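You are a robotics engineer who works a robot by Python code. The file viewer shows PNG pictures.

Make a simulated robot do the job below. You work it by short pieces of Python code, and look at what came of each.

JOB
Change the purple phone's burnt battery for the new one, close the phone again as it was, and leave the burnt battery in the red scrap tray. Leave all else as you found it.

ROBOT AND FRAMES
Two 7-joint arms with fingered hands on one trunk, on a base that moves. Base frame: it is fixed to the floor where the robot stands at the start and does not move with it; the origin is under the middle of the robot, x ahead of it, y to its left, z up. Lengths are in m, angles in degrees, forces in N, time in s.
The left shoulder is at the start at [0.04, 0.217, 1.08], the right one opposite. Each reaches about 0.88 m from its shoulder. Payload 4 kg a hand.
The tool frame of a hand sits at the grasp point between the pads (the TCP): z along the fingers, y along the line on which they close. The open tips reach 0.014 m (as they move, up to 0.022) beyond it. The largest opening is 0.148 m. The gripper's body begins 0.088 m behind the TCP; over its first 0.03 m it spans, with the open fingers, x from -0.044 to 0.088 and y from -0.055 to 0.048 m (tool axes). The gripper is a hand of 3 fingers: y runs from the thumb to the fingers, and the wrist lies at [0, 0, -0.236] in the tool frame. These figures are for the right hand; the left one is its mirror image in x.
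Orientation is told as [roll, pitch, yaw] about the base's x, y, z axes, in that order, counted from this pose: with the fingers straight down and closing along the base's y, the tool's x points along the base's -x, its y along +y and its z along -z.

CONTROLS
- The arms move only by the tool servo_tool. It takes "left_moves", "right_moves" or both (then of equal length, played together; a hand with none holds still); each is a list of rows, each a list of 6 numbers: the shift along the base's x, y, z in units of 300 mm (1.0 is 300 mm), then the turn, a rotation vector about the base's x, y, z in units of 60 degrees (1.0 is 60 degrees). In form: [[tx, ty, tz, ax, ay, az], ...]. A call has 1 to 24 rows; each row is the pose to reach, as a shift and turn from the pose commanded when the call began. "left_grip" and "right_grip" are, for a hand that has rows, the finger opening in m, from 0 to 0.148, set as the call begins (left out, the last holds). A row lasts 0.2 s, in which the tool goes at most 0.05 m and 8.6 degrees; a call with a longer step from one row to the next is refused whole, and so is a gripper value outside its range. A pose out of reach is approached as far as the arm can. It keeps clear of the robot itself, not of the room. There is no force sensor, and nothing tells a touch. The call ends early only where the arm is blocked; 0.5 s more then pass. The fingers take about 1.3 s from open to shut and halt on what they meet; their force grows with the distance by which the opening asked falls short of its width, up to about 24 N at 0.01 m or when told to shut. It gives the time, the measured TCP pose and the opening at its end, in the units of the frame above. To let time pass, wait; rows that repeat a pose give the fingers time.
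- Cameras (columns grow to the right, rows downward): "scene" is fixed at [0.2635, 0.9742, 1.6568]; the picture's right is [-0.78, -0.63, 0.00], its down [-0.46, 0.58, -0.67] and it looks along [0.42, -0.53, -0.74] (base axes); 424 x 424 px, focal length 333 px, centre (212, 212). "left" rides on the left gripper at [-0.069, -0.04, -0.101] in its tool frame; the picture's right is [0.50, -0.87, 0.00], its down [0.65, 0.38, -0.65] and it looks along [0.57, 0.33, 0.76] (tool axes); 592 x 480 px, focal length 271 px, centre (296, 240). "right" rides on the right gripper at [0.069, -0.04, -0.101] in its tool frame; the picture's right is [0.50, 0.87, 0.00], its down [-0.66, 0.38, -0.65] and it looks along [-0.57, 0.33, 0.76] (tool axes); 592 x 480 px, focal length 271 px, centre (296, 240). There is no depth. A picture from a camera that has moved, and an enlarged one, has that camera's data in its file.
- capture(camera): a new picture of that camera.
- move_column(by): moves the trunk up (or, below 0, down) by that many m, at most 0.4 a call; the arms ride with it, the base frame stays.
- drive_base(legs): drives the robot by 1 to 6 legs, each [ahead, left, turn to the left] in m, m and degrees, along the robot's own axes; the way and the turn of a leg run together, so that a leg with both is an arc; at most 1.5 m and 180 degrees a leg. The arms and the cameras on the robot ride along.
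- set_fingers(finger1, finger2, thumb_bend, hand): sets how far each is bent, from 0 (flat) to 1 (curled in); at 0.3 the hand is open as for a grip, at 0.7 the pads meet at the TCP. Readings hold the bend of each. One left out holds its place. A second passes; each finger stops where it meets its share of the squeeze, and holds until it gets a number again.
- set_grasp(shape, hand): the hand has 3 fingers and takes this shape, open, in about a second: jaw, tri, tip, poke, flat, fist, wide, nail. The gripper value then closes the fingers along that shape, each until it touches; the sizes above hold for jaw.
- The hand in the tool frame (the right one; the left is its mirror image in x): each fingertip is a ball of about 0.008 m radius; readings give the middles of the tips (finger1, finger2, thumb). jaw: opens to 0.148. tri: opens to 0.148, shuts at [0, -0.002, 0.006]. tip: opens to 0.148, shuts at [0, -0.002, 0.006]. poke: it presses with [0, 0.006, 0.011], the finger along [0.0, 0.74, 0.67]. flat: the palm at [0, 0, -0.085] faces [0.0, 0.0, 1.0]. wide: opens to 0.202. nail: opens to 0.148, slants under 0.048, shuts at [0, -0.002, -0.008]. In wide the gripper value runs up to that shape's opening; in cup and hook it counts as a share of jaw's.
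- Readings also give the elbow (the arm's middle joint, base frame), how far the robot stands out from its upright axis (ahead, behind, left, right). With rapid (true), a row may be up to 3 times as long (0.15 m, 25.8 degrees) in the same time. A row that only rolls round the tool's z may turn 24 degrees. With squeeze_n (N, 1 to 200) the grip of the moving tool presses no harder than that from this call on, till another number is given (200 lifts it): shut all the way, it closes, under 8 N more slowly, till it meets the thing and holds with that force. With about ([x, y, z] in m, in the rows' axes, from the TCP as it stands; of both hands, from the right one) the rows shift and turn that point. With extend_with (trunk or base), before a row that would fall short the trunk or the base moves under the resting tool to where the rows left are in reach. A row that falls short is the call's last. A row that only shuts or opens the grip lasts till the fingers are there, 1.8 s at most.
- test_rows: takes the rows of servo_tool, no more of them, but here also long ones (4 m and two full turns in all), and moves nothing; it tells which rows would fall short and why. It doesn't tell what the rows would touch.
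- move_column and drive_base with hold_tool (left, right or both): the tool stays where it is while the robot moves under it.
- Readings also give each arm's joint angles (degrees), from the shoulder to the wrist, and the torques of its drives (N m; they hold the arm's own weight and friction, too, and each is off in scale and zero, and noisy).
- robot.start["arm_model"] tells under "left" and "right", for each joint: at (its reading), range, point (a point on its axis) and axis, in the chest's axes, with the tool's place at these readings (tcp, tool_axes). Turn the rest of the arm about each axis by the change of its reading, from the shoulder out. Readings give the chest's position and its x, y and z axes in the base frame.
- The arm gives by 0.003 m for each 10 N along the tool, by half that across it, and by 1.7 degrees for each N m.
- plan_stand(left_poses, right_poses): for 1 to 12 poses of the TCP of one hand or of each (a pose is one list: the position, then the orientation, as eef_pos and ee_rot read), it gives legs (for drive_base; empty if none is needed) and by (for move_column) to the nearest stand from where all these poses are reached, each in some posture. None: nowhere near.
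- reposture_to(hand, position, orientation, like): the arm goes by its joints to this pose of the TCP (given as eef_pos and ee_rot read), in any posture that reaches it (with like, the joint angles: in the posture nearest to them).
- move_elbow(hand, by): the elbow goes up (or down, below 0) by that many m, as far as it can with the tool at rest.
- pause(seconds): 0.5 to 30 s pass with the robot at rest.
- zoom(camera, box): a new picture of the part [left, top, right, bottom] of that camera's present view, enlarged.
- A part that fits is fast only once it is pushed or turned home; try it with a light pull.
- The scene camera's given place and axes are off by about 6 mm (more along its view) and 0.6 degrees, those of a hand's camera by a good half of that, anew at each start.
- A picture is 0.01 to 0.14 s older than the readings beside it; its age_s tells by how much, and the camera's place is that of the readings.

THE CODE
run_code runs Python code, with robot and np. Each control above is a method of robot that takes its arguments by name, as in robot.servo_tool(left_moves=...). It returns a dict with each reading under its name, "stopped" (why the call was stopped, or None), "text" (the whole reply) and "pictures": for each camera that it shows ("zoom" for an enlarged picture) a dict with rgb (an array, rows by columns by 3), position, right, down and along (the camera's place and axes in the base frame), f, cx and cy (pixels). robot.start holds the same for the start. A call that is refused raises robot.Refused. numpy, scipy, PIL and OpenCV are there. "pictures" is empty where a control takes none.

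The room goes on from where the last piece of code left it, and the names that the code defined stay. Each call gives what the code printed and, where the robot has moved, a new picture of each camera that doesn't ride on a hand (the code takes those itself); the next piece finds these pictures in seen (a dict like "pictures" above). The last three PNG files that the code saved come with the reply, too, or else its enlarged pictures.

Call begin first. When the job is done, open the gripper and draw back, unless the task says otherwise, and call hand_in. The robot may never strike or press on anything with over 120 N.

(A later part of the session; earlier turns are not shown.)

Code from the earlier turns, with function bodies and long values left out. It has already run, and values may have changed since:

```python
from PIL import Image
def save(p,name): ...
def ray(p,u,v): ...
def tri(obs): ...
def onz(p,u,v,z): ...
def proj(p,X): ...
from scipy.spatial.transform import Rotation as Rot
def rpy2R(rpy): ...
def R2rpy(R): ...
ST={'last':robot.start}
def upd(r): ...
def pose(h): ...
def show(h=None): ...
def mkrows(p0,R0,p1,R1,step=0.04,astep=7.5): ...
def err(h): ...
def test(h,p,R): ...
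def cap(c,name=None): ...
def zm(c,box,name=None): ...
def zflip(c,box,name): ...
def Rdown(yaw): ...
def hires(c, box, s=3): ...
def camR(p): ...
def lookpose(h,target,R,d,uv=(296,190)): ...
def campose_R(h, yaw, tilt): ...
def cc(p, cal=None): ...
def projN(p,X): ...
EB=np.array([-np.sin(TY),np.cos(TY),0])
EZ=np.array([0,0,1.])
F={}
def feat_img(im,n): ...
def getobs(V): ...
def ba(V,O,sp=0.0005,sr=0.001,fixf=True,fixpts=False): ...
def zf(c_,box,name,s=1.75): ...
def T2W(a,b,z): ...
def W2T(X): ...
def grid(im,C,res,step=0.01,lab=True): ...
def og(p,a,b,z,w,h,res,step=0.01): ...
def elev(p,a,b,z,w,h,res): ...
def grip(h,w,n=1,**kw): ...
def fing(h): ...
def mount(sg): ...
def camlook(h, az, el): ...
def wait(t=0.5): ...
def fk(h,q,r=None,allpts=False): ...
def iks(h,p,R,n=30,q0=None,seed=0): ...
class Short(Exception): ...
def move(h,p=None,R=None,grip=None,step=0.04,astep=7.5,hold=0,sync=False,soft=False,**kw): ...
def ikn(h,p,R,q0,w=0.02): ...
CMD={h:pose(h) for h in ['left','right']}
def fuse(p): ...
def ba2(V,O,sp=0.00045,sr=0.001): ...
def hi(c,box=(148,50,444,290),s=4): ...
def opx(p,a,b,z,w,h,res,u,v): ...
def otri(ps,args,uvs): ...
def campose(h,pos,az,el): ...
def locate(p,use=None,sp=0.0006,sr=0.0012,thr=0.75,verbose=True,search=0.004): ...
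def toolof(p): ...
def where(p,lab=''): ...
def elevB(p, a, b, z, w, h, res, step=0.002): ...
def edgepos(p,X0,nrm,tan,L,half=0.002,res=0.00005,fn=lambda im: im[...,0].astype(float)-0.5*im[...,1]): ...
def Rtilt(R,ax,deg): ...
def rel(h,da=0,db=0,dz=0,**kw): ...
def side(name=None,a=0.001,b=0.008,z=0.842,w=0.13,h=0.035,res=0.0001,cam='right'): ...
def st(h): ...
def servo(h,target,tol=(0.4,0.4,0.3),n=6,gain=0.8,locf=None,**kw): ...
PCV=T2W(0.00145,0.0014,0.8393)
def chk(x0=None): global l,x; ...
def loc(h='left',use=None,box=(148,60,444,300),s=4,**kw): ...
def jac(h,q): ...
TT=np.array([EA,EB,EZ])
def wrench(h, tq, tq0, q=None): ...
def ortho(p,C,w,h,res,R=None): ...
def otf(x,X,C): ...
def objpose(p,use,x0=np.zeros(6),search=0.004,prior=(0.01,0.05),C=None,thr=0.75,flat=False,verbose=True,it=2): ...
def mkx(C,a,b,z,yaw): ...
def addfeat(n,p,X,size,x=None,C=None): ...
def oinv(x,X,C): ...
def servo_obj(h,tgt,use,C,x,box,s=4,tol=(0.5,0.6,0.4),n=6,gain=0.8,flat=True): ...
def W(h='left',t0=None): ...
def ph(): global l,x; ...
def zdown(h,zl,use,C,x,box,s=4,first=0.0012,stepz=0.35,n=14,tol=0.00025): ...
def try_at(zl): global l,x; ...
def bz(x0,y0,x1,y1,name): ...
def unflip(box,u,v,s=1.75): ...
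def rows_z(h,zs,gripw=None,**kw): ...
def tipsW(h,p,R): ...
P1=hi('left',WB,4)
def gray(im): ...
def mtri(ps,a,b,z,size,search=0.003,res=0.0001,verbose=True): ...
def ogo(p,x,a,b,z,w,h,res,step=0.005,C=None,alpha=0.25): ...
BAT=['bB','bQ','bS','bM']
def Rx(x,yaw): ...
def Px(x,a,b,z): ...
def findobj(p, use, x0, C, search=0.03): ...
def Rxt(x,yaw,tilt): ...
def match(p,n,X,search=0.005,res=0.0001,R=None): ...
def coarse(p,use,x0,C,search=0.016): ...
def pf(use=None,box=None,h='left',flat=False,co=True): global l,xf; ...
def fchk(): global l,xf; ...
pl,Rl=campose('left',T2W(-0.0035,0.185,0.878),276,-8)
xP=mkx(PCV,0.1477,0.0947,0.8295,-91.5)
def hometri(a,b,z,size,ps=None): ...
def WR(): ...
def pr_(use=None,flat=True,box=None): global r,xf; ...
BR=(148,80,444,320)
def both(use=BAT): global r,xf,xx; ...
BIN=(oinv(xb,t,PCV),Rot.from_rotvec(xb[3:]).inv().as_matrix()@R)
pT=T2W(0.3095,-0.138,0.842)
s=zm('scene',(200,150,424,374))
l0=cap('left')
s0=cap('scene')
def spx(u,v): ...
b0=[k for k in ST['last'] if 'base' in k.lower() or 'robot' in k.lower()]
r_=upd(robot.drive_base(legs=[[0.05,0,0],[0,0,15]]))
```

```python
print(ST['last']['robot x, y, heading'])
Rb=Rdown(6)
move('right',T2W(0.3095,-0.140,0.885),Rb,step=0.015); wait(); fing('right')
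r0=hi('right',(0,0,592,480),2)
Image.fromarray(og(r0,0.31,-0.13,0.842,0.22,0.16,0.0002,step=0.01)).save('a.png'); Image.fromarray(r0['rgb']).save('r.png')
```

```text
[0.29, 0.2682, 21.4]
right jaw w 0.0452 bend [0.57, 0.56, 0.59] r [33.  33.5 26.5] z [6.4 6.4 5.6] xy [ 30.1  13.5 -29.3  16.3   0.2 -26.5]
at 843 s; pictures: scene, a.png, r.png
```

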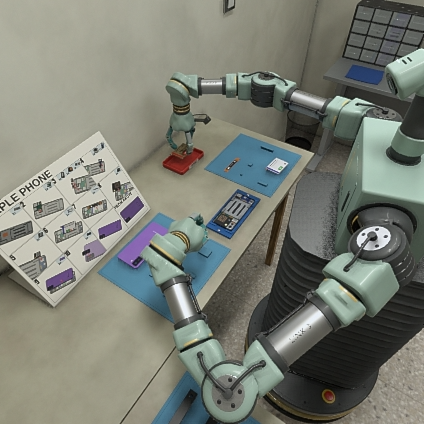

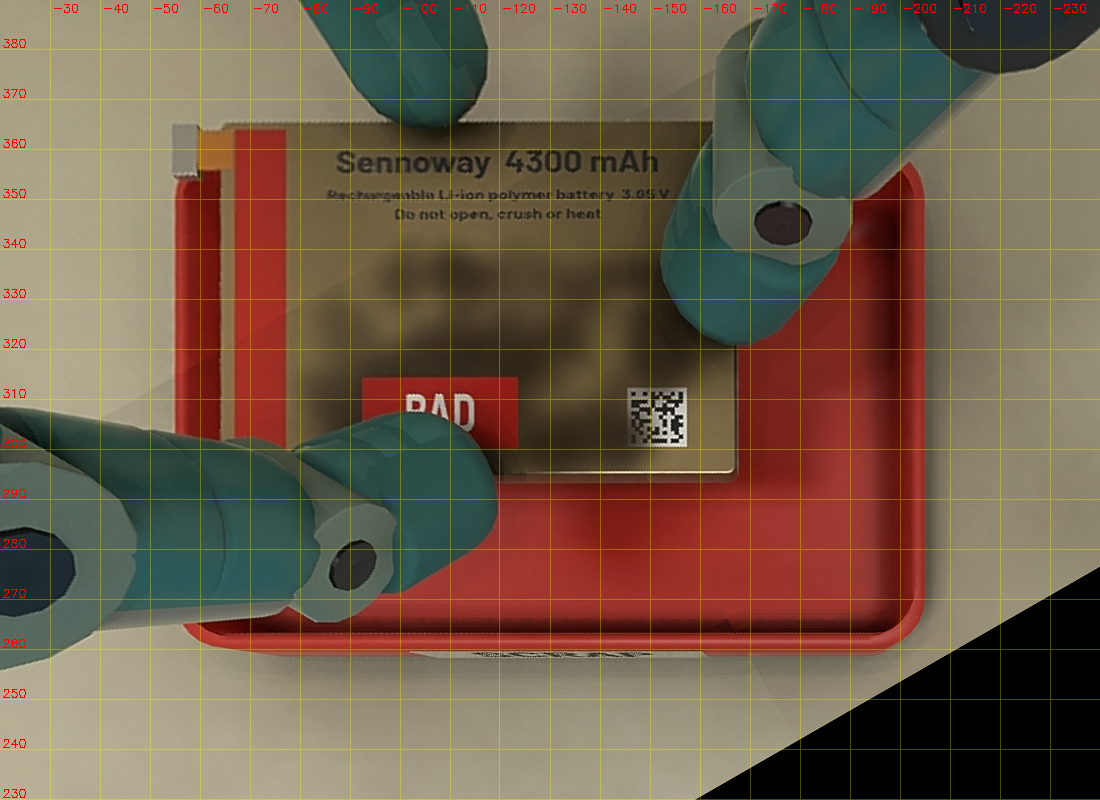

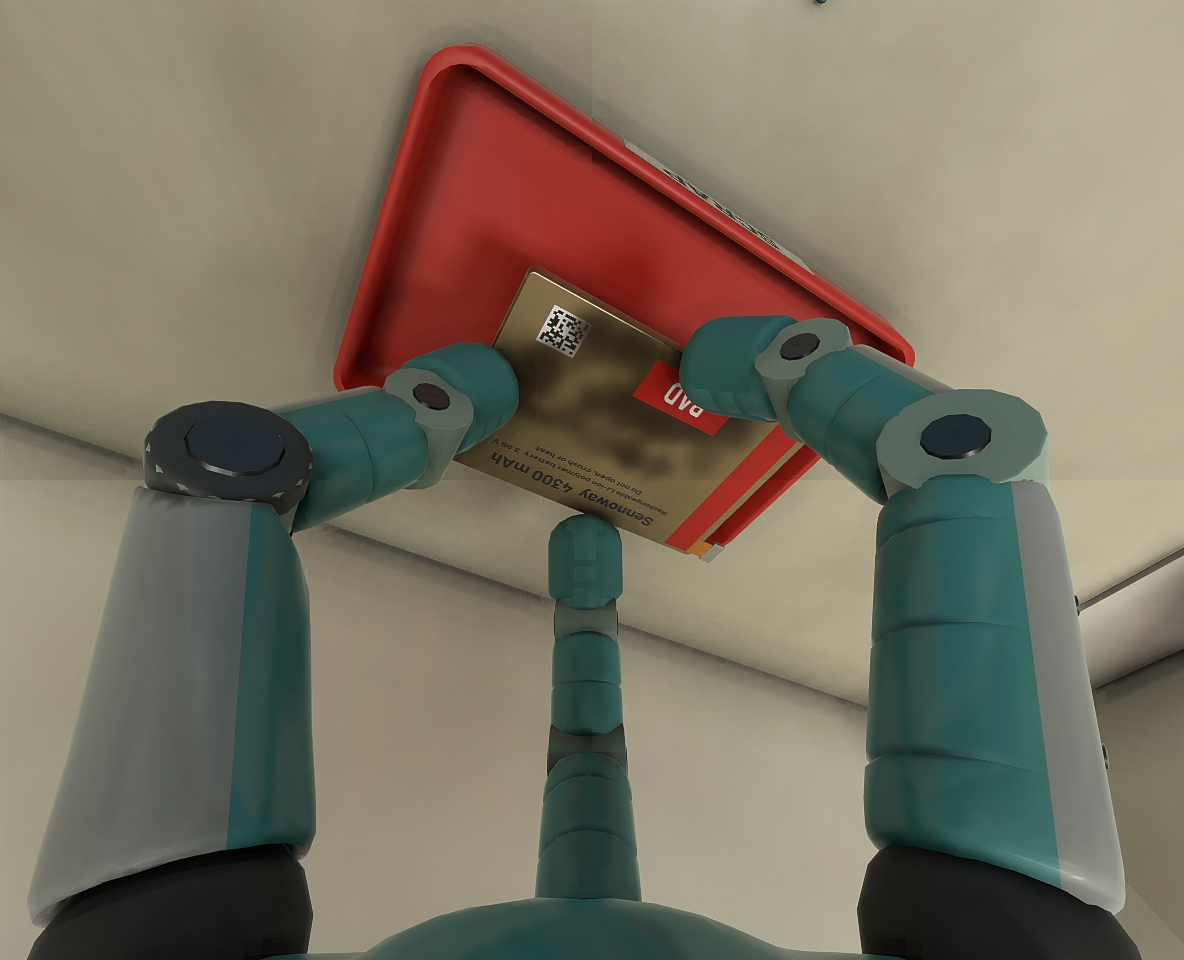

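```python
move('right',T2W(0.3097,-0.140,0.852),Rb,step=0.008); wait(); TQR=list(ST['last']['right_joint torques'])
for z in (0.847,0.845,0.8435,0.842,0.8405):
    move('right',T2W(0.3097,-0.140,z),Rb,step=0.002); f=WR(); print(z,f,np.round(W2T(pose('right')[0])*1000,1))
    if f[2]<-2.0: break
fing('right'); r0=cap('right'); Image.fromarray(r0['rgb']).resize((1184,960),Image.LANCZOS).save('r.png')
```

```text
0.847 [-0.2  0.2 -1.4] [ 310.2 -141.   846.9]
0.845 [-1.8 -0.5 -0.7] [ 308.8 -139.4  845.4]
0.8435 [-1.8 -0.9 -0.5] [ 309.2 -140.8  843.2]
0.842 [ 0.9 -0.5 -1.9] [ 310.1 -140.6  842.1]
0.8405 [-0.1 -0.3 -1.6] [ 310.5 -140.8  841.7]
right jaw w 0.0452 bend [0.57, 0.56, 0.59] r [33.  33.5 26.5] z [6.4 6.4 5.6] xy [ 30.1  13.5 -29.3  16.3   0.2 -26.5]
at 848 s; pictures: scene, r.png
```

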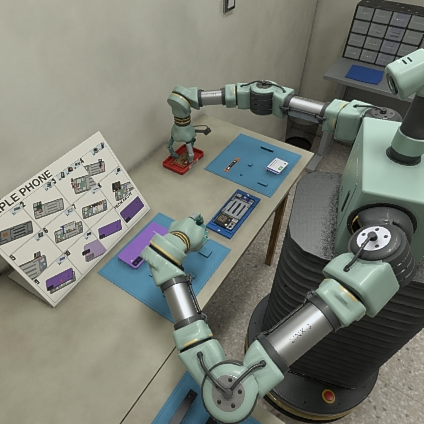

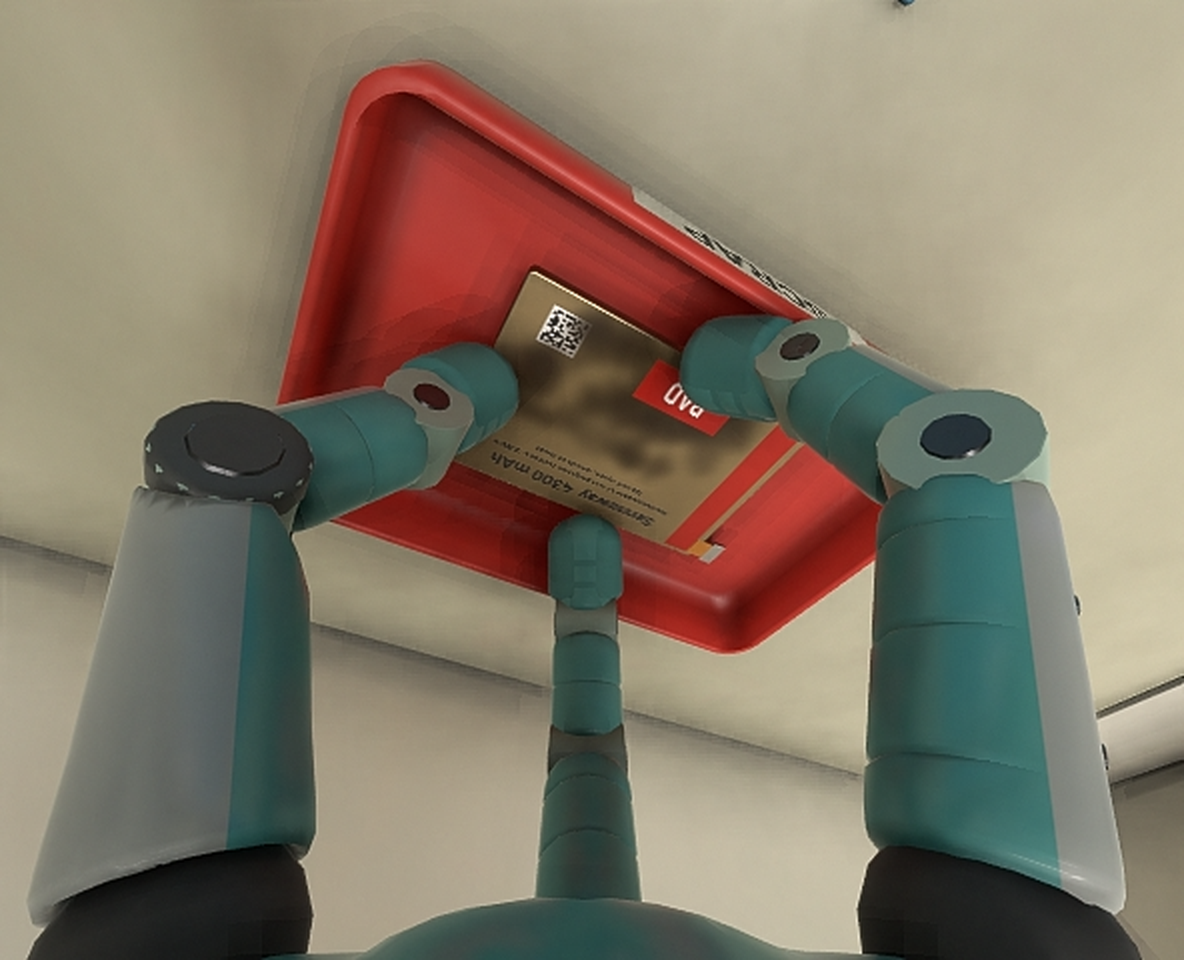

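```python
rel('right',0,0,0.8)
r=hi('right',BR,4); t,R=toolof(r); Rm=R@BIN[1].T
xb=np.concatenate([t-Rm@(BIN[0]-PCV)-PCV,Rot.from_matrix(Rm).as_rotvec()]); xb=objpose(r,BAT,xb,C=PCV,thr=0.6)
grip('right',0.057,n=2); fing('right')
r=hi('right',BR,4); xb2=objpose(r,BAT,xb,C=PCV,thr=0.6)
rel('right',0,0,6,step=0.003); rel('right',0,0,50); wait()
r=hi('right',BR,4); xb3=objpose(r,BAT,xb2,C=PCV,thr=0.6)
r0=cap('right'); Image.fromarray(r0['rgb']).resize((1184,960),Image.LANCZOS).save('r.png')
```

```text
obj ['bQ', 'bS', 'bM'] at [ 310.17 -112.7   830.83] shift [ 308.72 -114.1    -8.47] yaw,pitch,roll [ 0.18  0.19 -0.01] res 0.0
right jaw w 0.0582 bend [0.55, 0.55, 0.54] r [35.3 36.7 36.8] z [5.3 6.7 6.3] xy [ 30.3  18.2 -31.3  19.2   0.6 -36.8]
obj ['bB', 'bQ', 'bS', 'bM'] at [ 309.47 -112.06  830.38] shift [ 308.02 -113.46   -8.92] yaw,pitch,roll [-0.59  0.08  0.04] res 0.16
obj ['bB', 'bQ', 'bS', 'bM'] at [ 309.35 -111.96  831.64] shift [ 307.9  -113.36   -7.66] yaw,pitch,roll [-0.65  0.04 -0.01] res 0.01
at 852 s; pictures: scene, r.png
```

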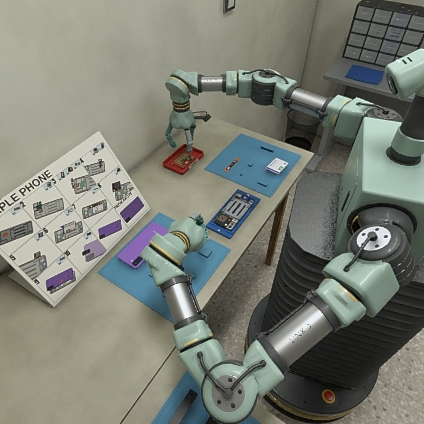

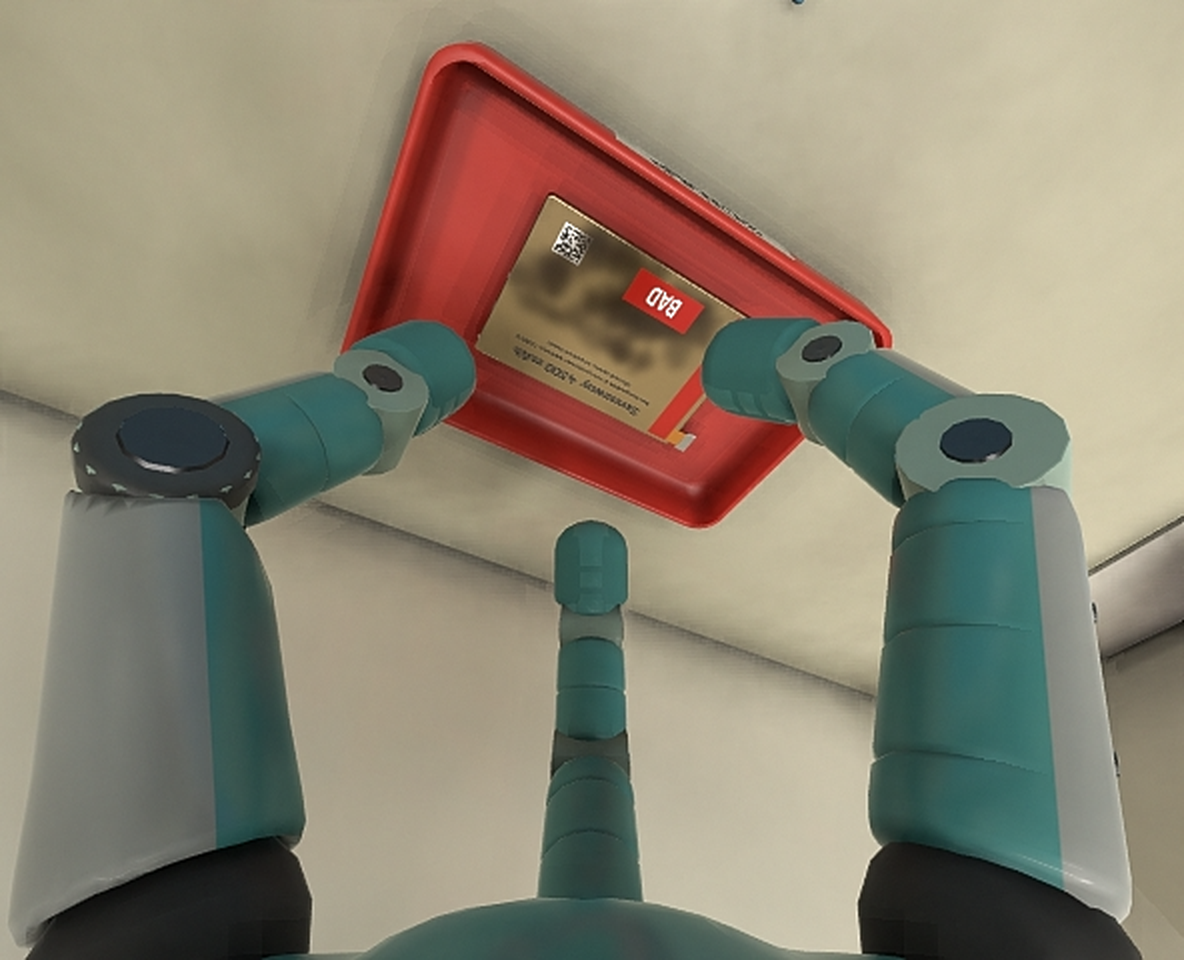

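```python
move('right',T2W(0.14,0.0,0.93),Rdown(21))
r_=upd(robot.drive_base(legs=[[0,0,-15],[-0.05,0,0]])); print(r_['stopped'],r_['robot x, y, heading'])
CMD['left']=pose('left'); CMD['right']=pose('right'); st('right'); st('left')
Rv=camlook('right',36,55); pv=lookpose('right',T2W(0.0015,-0.01,0.835),Rv,0.16,(296,120)); print(W2T(pv),tipsW('right',pv,Rv))
move('right',pv,Rv,grip=0.13); wait(1.0)
E1=hi('right',(74,0,518,240),4)
xf=objpose(E1,['vib','k1','k2','k6','cQ','cC','cY','spk','spg','cam'],np.array([0.0004,0.0013,0,0,0,0.]),C=PCV,flat=True)
Image.fromarray(ogo(E1,xf,0.00145,0.0014,0.8345,0.176,0.088,0.0001)).save('a.png')
```

```text
None [0.2381, 0.2665, 6.2]
right tcp [  77.3 -145.7  928. ] cmd [  77.3 -145.7  928. ] rot [0.2, 0.2, 5.7] bend [0.54, 0.55, 0.54] tips [[45.2, -126.0, 921.7], [109.3, -126.3, 922.1], [76.5, -182.5, 921.6]] tq [20.13, -0.03, 6.43, 1.25, 0.01, 0.09, 0.05]
left tcp [ -2.6  92.5 960.5] cmd [ -2.6  92.5 960.5] rot [38.1, 46.8, 142.2] bend [0.7, 0.7, 0.7] tips [[-8.3, 89.0, 953.3], [-2.6, 82.9, 962.8], [3.3, 89.1, 954.7]] tq [12.44, 4.59, 6.62, 2.38, 0.55, -0.5, -0.16]
[0.0346 0.0091 0.8835] [[  1.9  28.3 878.8]
 [ 65.8  28.2 873.8]
 [ 33.5 -28.  879.1]]
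obj ['k1', 'k2', 'k6', 'cQ', 'cC', 'cY', 'spk', 'spg', 'cam'] at [  1.23   2.7  839.6 ] shift [-0.22  1.3   0.3 ] yaw,pitch,roll [-0.  0. -0.] res 0.85
at 860 s; pictures: scene, a.png
```

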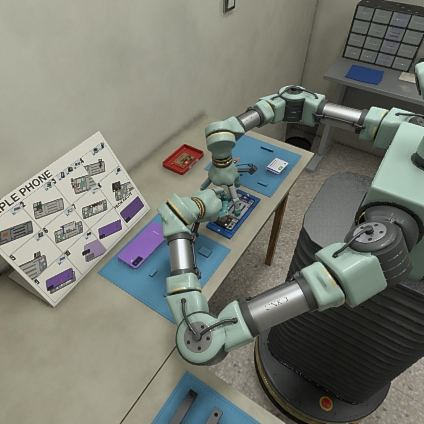

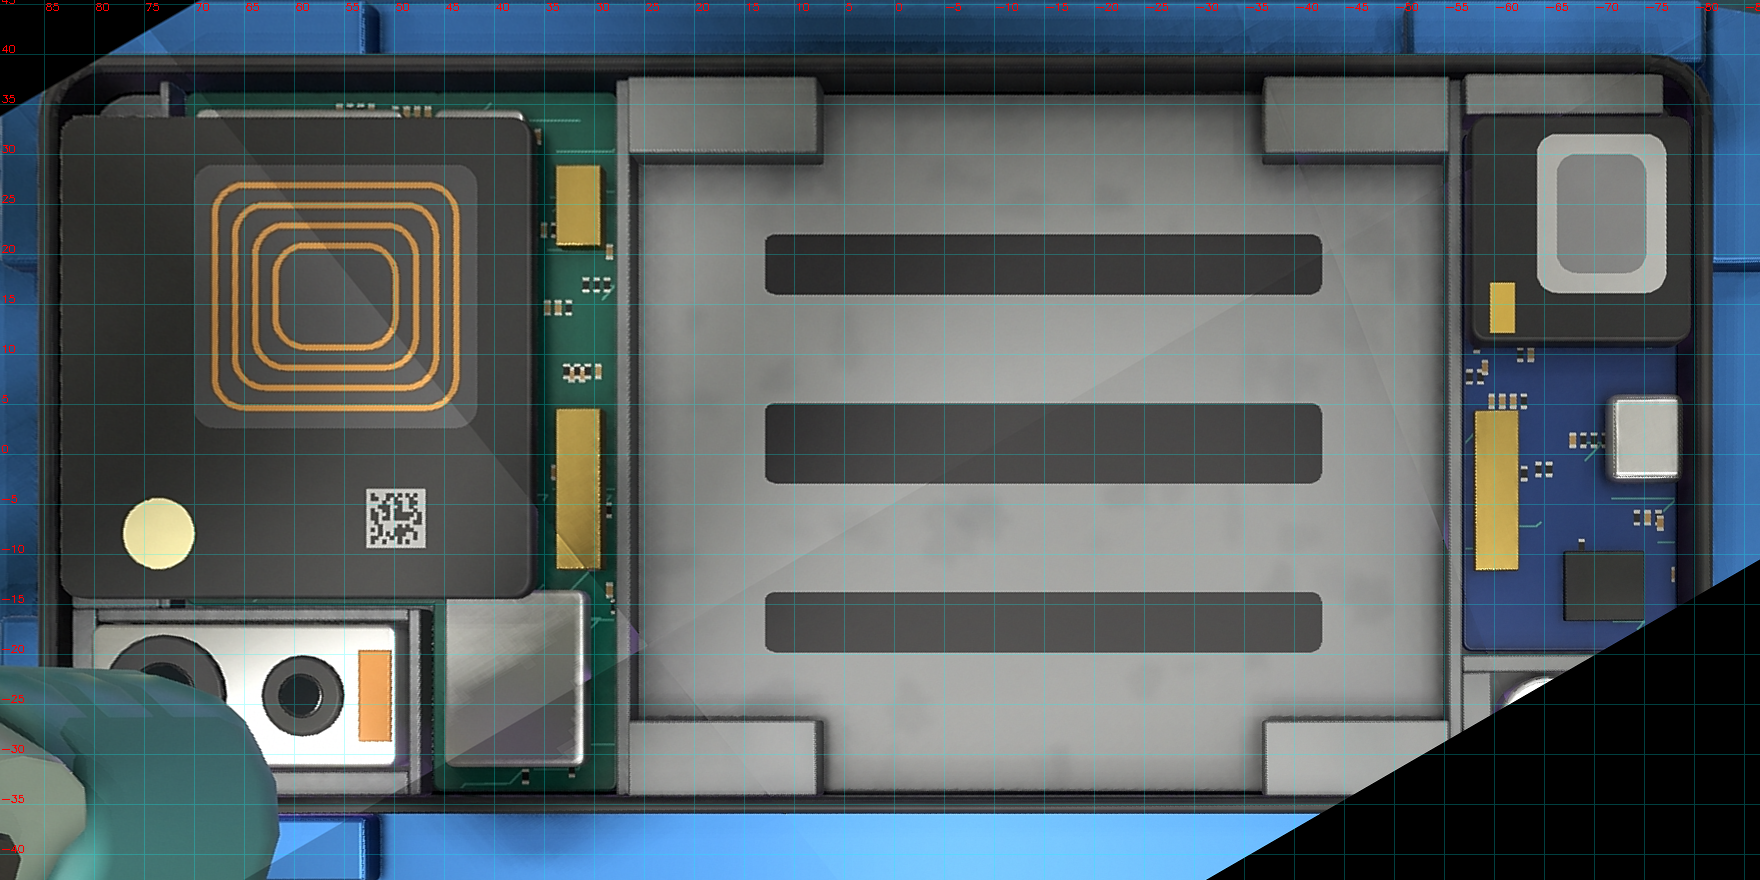

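```python
TN=T2W(-0.018,-0.290,0.836)
Rv=camlook('right',66,55); pv=lookpose('right',TN,Rv,0.15,(296,115)); print(W2T(pv),R2rpy(Rv),tipsW('right',pv,Rv))
move('right',T2W(0.03,-0.12,0.91),Rdown(20)); move('right',pv,Rv); wait()
N1=hi('right',(148,0,444,240),4)
Rv2=camlook('right',66,25); pv2=lookpose('right',TN,Rv2,0.15,(296,120)); print(W2T(pv2),R2rpy(Rv2),tipsW('right',pv2,Rv2))
move('right',pv2,Rv2); wait(); N2=hi('right',(148,0,444,240),4)
ar=(-0.018,-0.288,0.836,0.11,0.08,0.0001)
Image.fromarray(og(N1,*ar,step=0.005)).save('a.png'); Image.fromarray(og(N2,*ar,step=0.005)).save('b.png')
```

```text
[ 0.0032 -0.2533  0.8751] [-2.8971  5.0029 35.8727] [[ -70.  -253.1  873.4]
 [  39.7 -191.8  862.3]
 [  39.8 -316.8  873.5]]
[-0.0103 -0.2767  0.8895] [ 12.6766 -20.8109  33.6622] [[ -80.6 -271.5  869.8]
 [  24.6 -217.9  914.3]
 [  29.2 -335.2  869.8]]
at 865 s; pictures: scene, a.png, b.png
```

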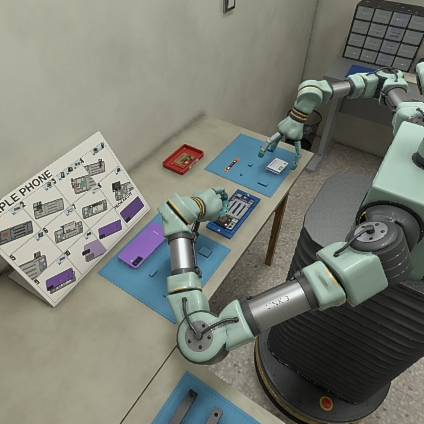

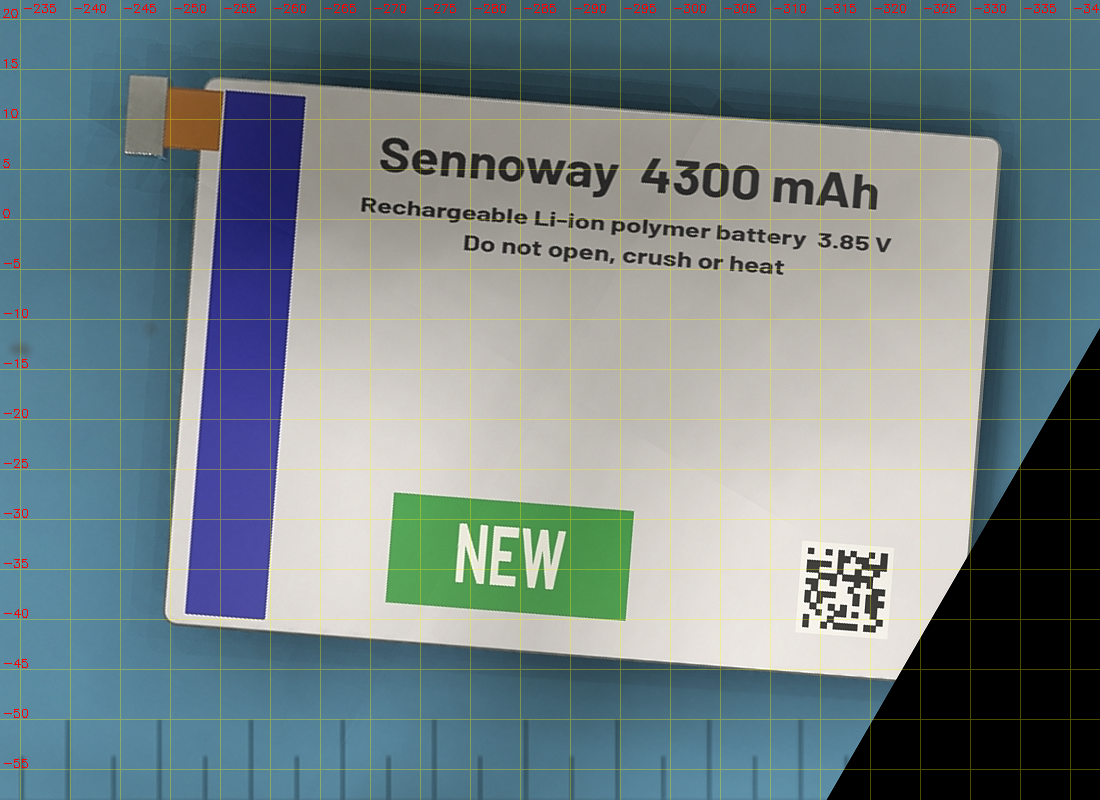

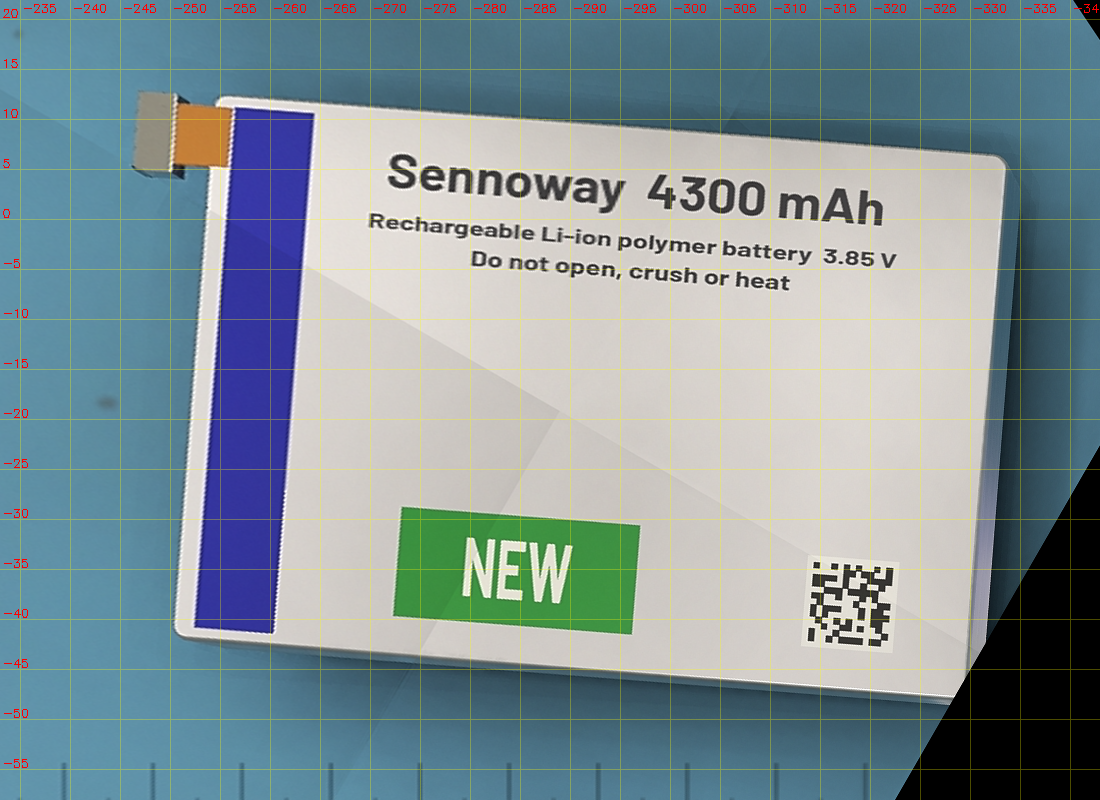

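```python
c=np.radians(-4.35); 
xn=mkx(PCV,-0.0162+0.0159*np.sin(-c),-0.2912+0.0159*np.cos(c),0.8384,-4.35)
for b_ in findobj(N1,['bS','bM','bQ'],xn,PCV,0.004): print(b_)
xn1=objpose(N1,['bS','bM','bQ'],xn,C=PCV,flat=True,thr=0.6); xn2=objpose(N2,['bS','bM','bQ'],xn,C=PCV,flat=True,thr=0.6)
Image.fromarray(ogo(N1,xn1,0.00145,-0.012,0.8369,0.10,0.07,0.0001)).save('a.png')
Image.fromarray(ogo(P1,xP,0.00145,-0.012,0.8369,0.10,0.07,0.0001)).save('b.png')
```

```text
(0.96, 'bM', array([-0. ,  0.1,  0. ]))
(0.94, 'bS', array([0.1, 0. , 0. ]))
(0.79, 'bQ', array([0.1, 0.2, 0. ]))
obj ['bS', 'bM', 'bQ'] at [ -14.86 -275.18  838.06] shift [ -16.31 -276.58   -1.24] yaw,pitch,roll [-4.44  0.    0.  ] res 0.13
obj ['bS', 'bM', 'bQ'] at [ -15.99 -275.26  837.53] shift [ -17.44 -276.66   -1.77] yaw,pitch,roll [-4.47 -0.   -0.  ] res 0.06
at 865 s; pictures: a.png, b.png
```

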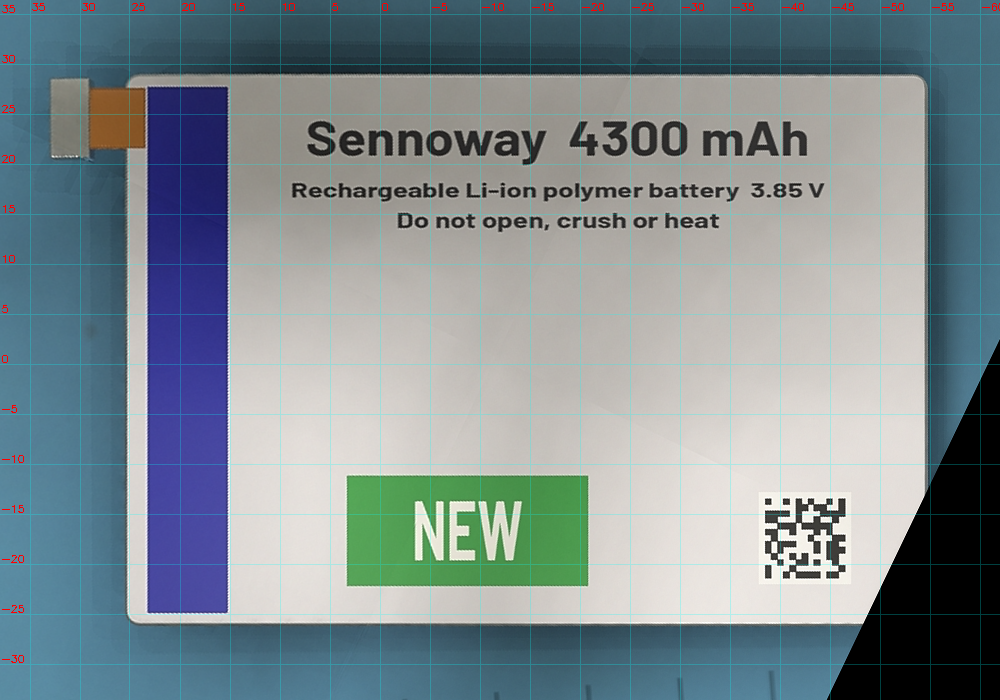

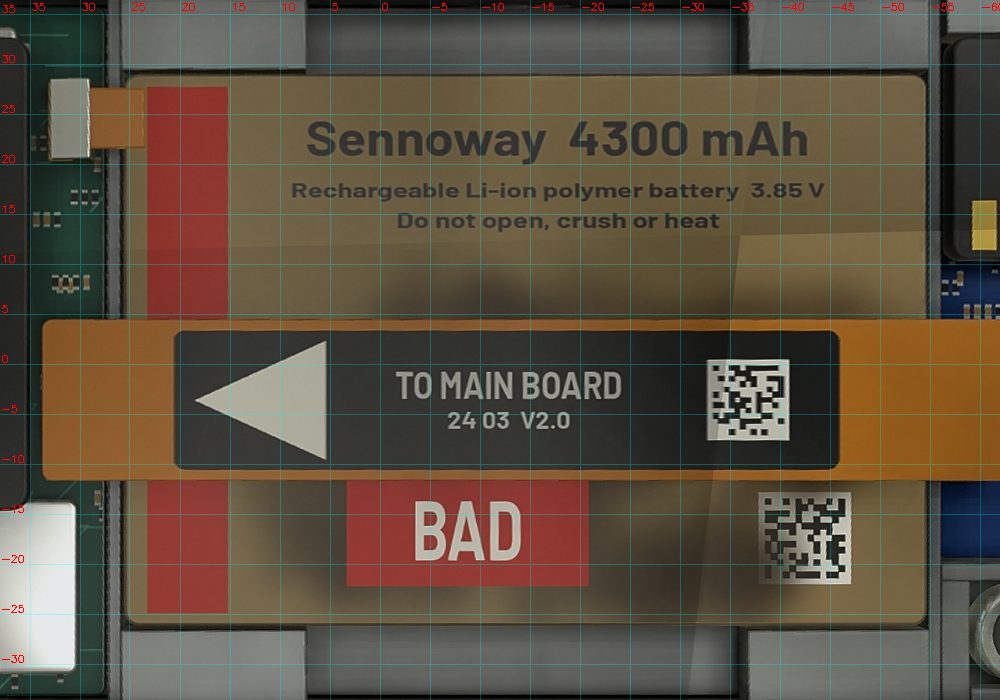

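```python
for n,(a_,b_,s_) in {'nN':(-16.9,-11.5,0.008),'nQ':(-17.4,-42.4,0.009),'nS':(22.1,1.3,0.009),'nM':(22.1,-37.7,0.009),'nT':(16,-17,0.008),'nC':(22,21,0.008),'nD':(-11.3,-20.7,0.006)}.items():
    addfeat(n,N1,T2W(a_/1000,b_/1000,0.8369),s_,xn1,PCV)
NB=['nN','nQ','nS','nM','nT','nC','nD']
xn=xn1.copy()
move('right',Px(xn,1.45,-23.0,875),Rxt(xn,5.8,1.3),grip=0.062); wait(1.0); fing('right')
r,xn=servo_obj('right',(0.00145,-0.0230,0.856),NB,PCV,xn,BR,tol=(0.4,0.7,1.0),n=5)
TQR=list(ST['last']['right_joint torques'])
r,xn=zdown('right',0.8499,NB,PCV,xn,BR); print(WR())
def pb(x,use,flat=False,h='right',box=None):
    global r
    r=hi(h,box or BR,4); x=objpose(r,use,x,C=PCV,flat=flat,thr=0.7); t,R=toolof(r)
    print('   in obj',np.round(W2T(oinv(x,t,PCV))*1000,2),np.round(R2rpy(Rot.from_rotvec(x[3:]).inv().as_matrix()@R),2),'cmd',np.round(W2T(CMD[h][0])*1000,1)); return x
xn=pb(xn,NB)
Image.fromarray(r['rgb']).save('r.png')
```

```text
right jaw w 0.0632 bend [0.54, 0.53, 0.53] r [38.5 38.9 38.5] z [4.7 5.6 5.4] xy [ 33.5  18.9 -33.7  19.5   0.4 -38.5]
in obj [  1.68 -23.53 875.37] yaw [ 1.41 -0.01  6.08] cmd [ -16.75 -299.51  873.76]
in obj [  1.05 -23.6  859.76] yaw [ 1.43 -0.03  6.09] cmd [ -16.71 -299.09  858.26]
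in obj [  1.54 -22.76 856.35] yaw [1.48 0.01 6.09] cmd [ -16.35 -298.63  855.25]
in obj [  1.97 -23.03 850.13] steps 5
[-1.8  0.1  0.3]
obj ['nN', 'nQ', 'nS', 'nM', 'nT', 'nC', 'nD'] at [ -15.47 -274.48  837.82] shift [ -16.92 -275.88   -1.48] yaw,pitch,roll [-4.44 -0.07 -0.04] res 0.38
   in obj [  1.97 -23.05 850.14] [1.47 0.03 6.09] cmd [ -16.4 -298.6  848.3]
at 876 s; pictures: scene, r.png
```

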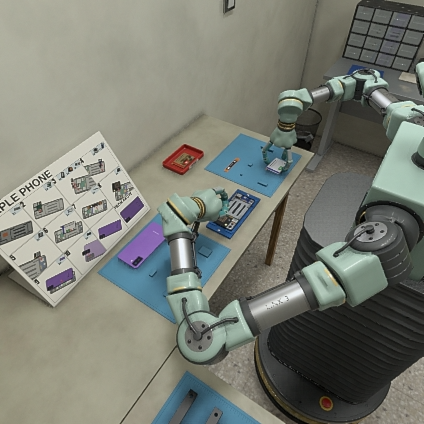

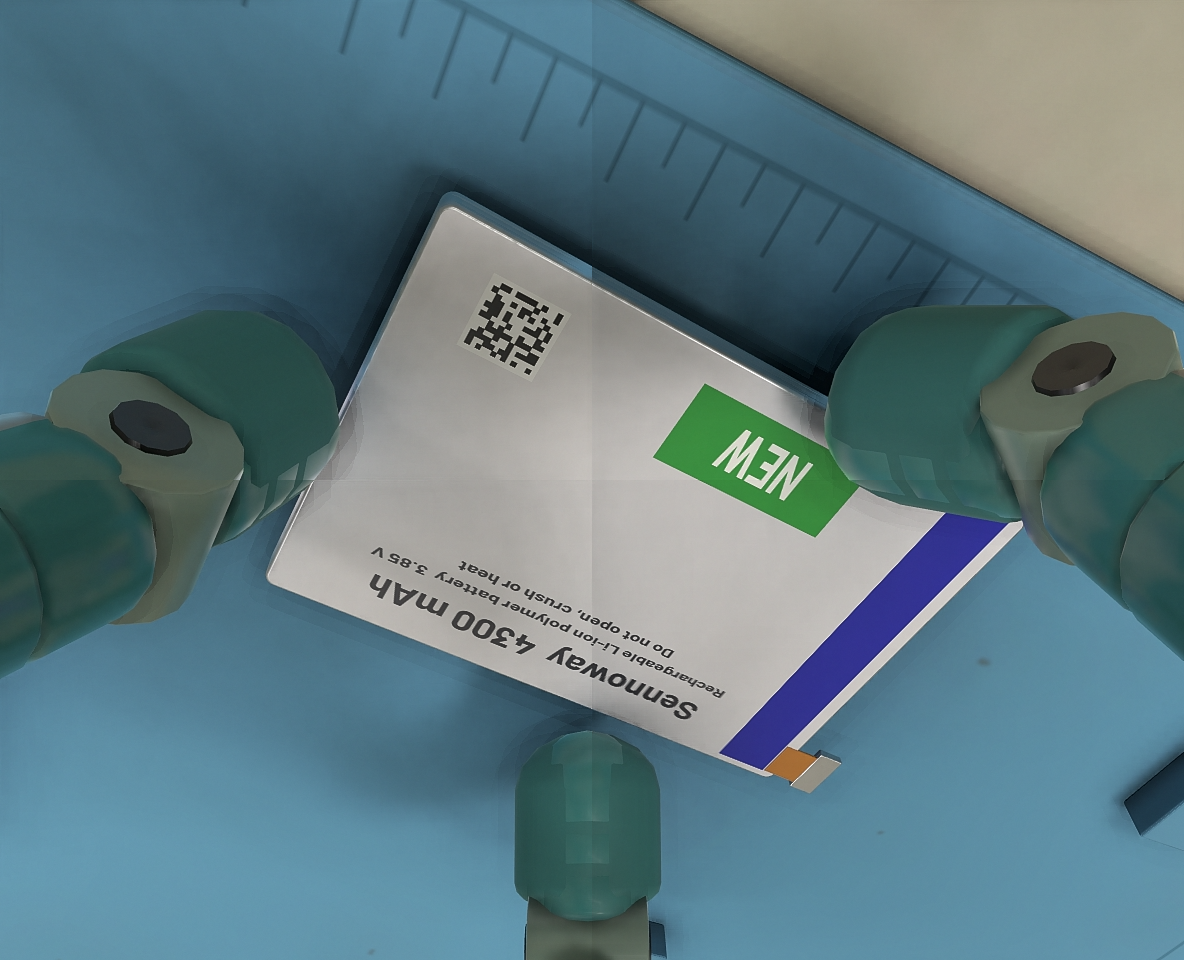

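```python
rel('right',-0.3,0,-0.4)
grip('right',0,n=2,squeeze_n=8); fing('right'); xn=pb(xn,NB)
rel('right',0,0,4,step=0.002); xn[2]+=0.003; xn=pb(xn,NB); fing('right')
Image.fromarray(r['rgb']).save('r.png')
```

```text
right jaw w 0.0522 bend [0.56, 0.56, 0.56] r [33.3 34.1 30.8] z [5.7 5.8 4.3] xy [ 29.6  15.2 -30.3  15.6  -0.4 -30.8]
obj ['nN', 'nQ', 'nS', 'nM', 'nT', 'nC', 'nD'] at [ -16.09 -275.97  838.1 ] shift [ -17.54 -277.37   -1.2 ] yaw,pitch,roll [-4.82 -0.11  0.43] res 0.39
   in obj [  1.87 -21.38 849.3 ] [1.05 0.11 6.42] cmd [ -16.7 -298.6  847.9]
obj ['nN', 'nQ', 'nS', 'nM', 'nT', 'nC', 'nD'] at [ -15.57 -276.98  843.37] shift [ -17.02 -278.38    4.07] yaw,pitch,roll [-4.78 -0.13  0.73] res 0.42
   in obj [  1.9  -20.98 849.36] [0.75 0.12 6.35] cmd [ -16.7 -298.6  851.9]
right jaw w 0.0522 bend [0.56, 0.56, 0.56] r [33.3 34.1 31.1] z [5.7 5.8 5.7] xy [ 29.6  15.2 -30.3  15.6   0.2 -31.1]
at 879 s; pictures: scene, r.png
```

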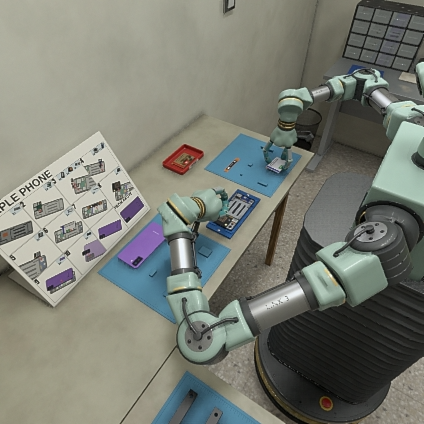

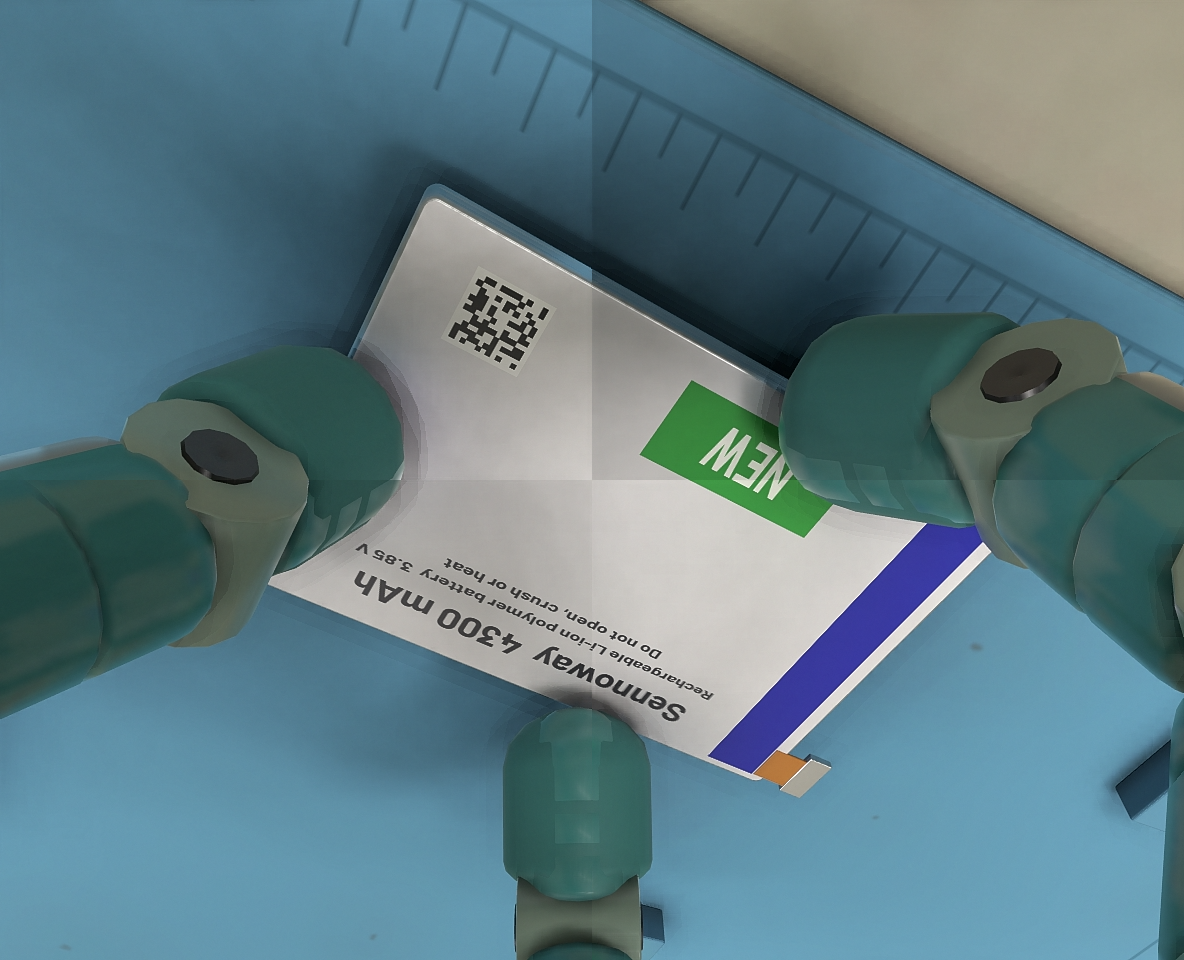

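```python
t,R=toolof(r); NIN=(oinv(xn,t,PCV),Rot.from_rotvec(xn[3:]).inv().as_matrix()@R)
move('left',pl+0.01*EB,Rl)
rel('right',0,0,22,step=0.008)
def seatpose(IN,x,dz): return otf(x,IN[0],PCV)+EZ*dz/1000, Rot.from_rotvec(x[3:]).as_matrix()@IN[1]
xf=np.array([0.0002,0.0013,0,0,0,0.])
p_,R_=seatpose(NIN,xf,25); move('right',p_,R_,step=0.02)
p_,R_=seatpose(NIN,xf,10); move('right',p_,R_,step=0.005); wait(); fing('right')
UF=['vib','k1','k2','k6','cQ','cC','cY','usb']
def relpose(use,IN,uf=None,h='right',box=None,verbose=True):
    global r,xf
    r=hi(h,box or BR,4); xf=objpose(r,uf or UF,xf,C=PCV,thr=0.72,flat=True,verbose=verbose); t,R=toolof(r); Rm=R@IN[1].T
    x0=np.concatenate([t-Rm@(IN[0]-PCV)-PCV,Rot.from_matrix(Rm).as_rotvec()]); xo=objpose(r,use,x0,C=PCV,thr=0.7,verbose=False)
    Rf=Rot.from_rotvec(xf[3:]).as_matrix(); Ro=Rot.from_rotvec(xo[3:]).as_matrix(); Cc=np.mean([F[n] for n in use],0)
    d=TT@(oinv(xf,otf(xo,Cc,PCV),PCV)-Cc)*1000; e=Rot.from_matrix(TT@Rf.T@Ro@TT.T).as_euler('ZYX',degrees=True)
    print('REL shift',np.round(d,2),'yaw,pitch,roll',np.round(e,2),'inhand',np.round(W2T(oinv(xo,t,PCV))*1000,2),'cmd',np.round(W2T(CMD[h][0])*1000,2)); return d,e
d,e=relpose(NB,NIN); Image.fromarray(r['rgb']).save('r.png')
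u,v=projN(cap('left'),T2W(0.0015,0.0,0.840)); LB4=(u-66,v-53.5,u+66,v+53.5); zf('left',LB4,'a.png')
```

```text
right jaw w 0.052 bend [0.56, 0.56, 0.56] r [33.3 34.1 31.1] z [5.7 5.8 5.7] xy [ 29.6  15.2 -30.3  15.6   0.2 -31.1]
obj ['vib', 'k1', 'k2', 'cQ', 'cC', 'cY', 'usb'] at [  0.74   2.85 838.76] shift [-0.71  1.45 -0.54] yaw,pitch,roll [-0.07  0.    0.  ] res 13.29
REL shift [-0.23  0.29 10.58] yaw,pitch,roll [ 0.01 -0.01  0.35] inhand [  1.79 -21.   849.39] cmd [  2.24 -19.71 859.36]
at 887 s; pictures: scene, r.png, a.png
```

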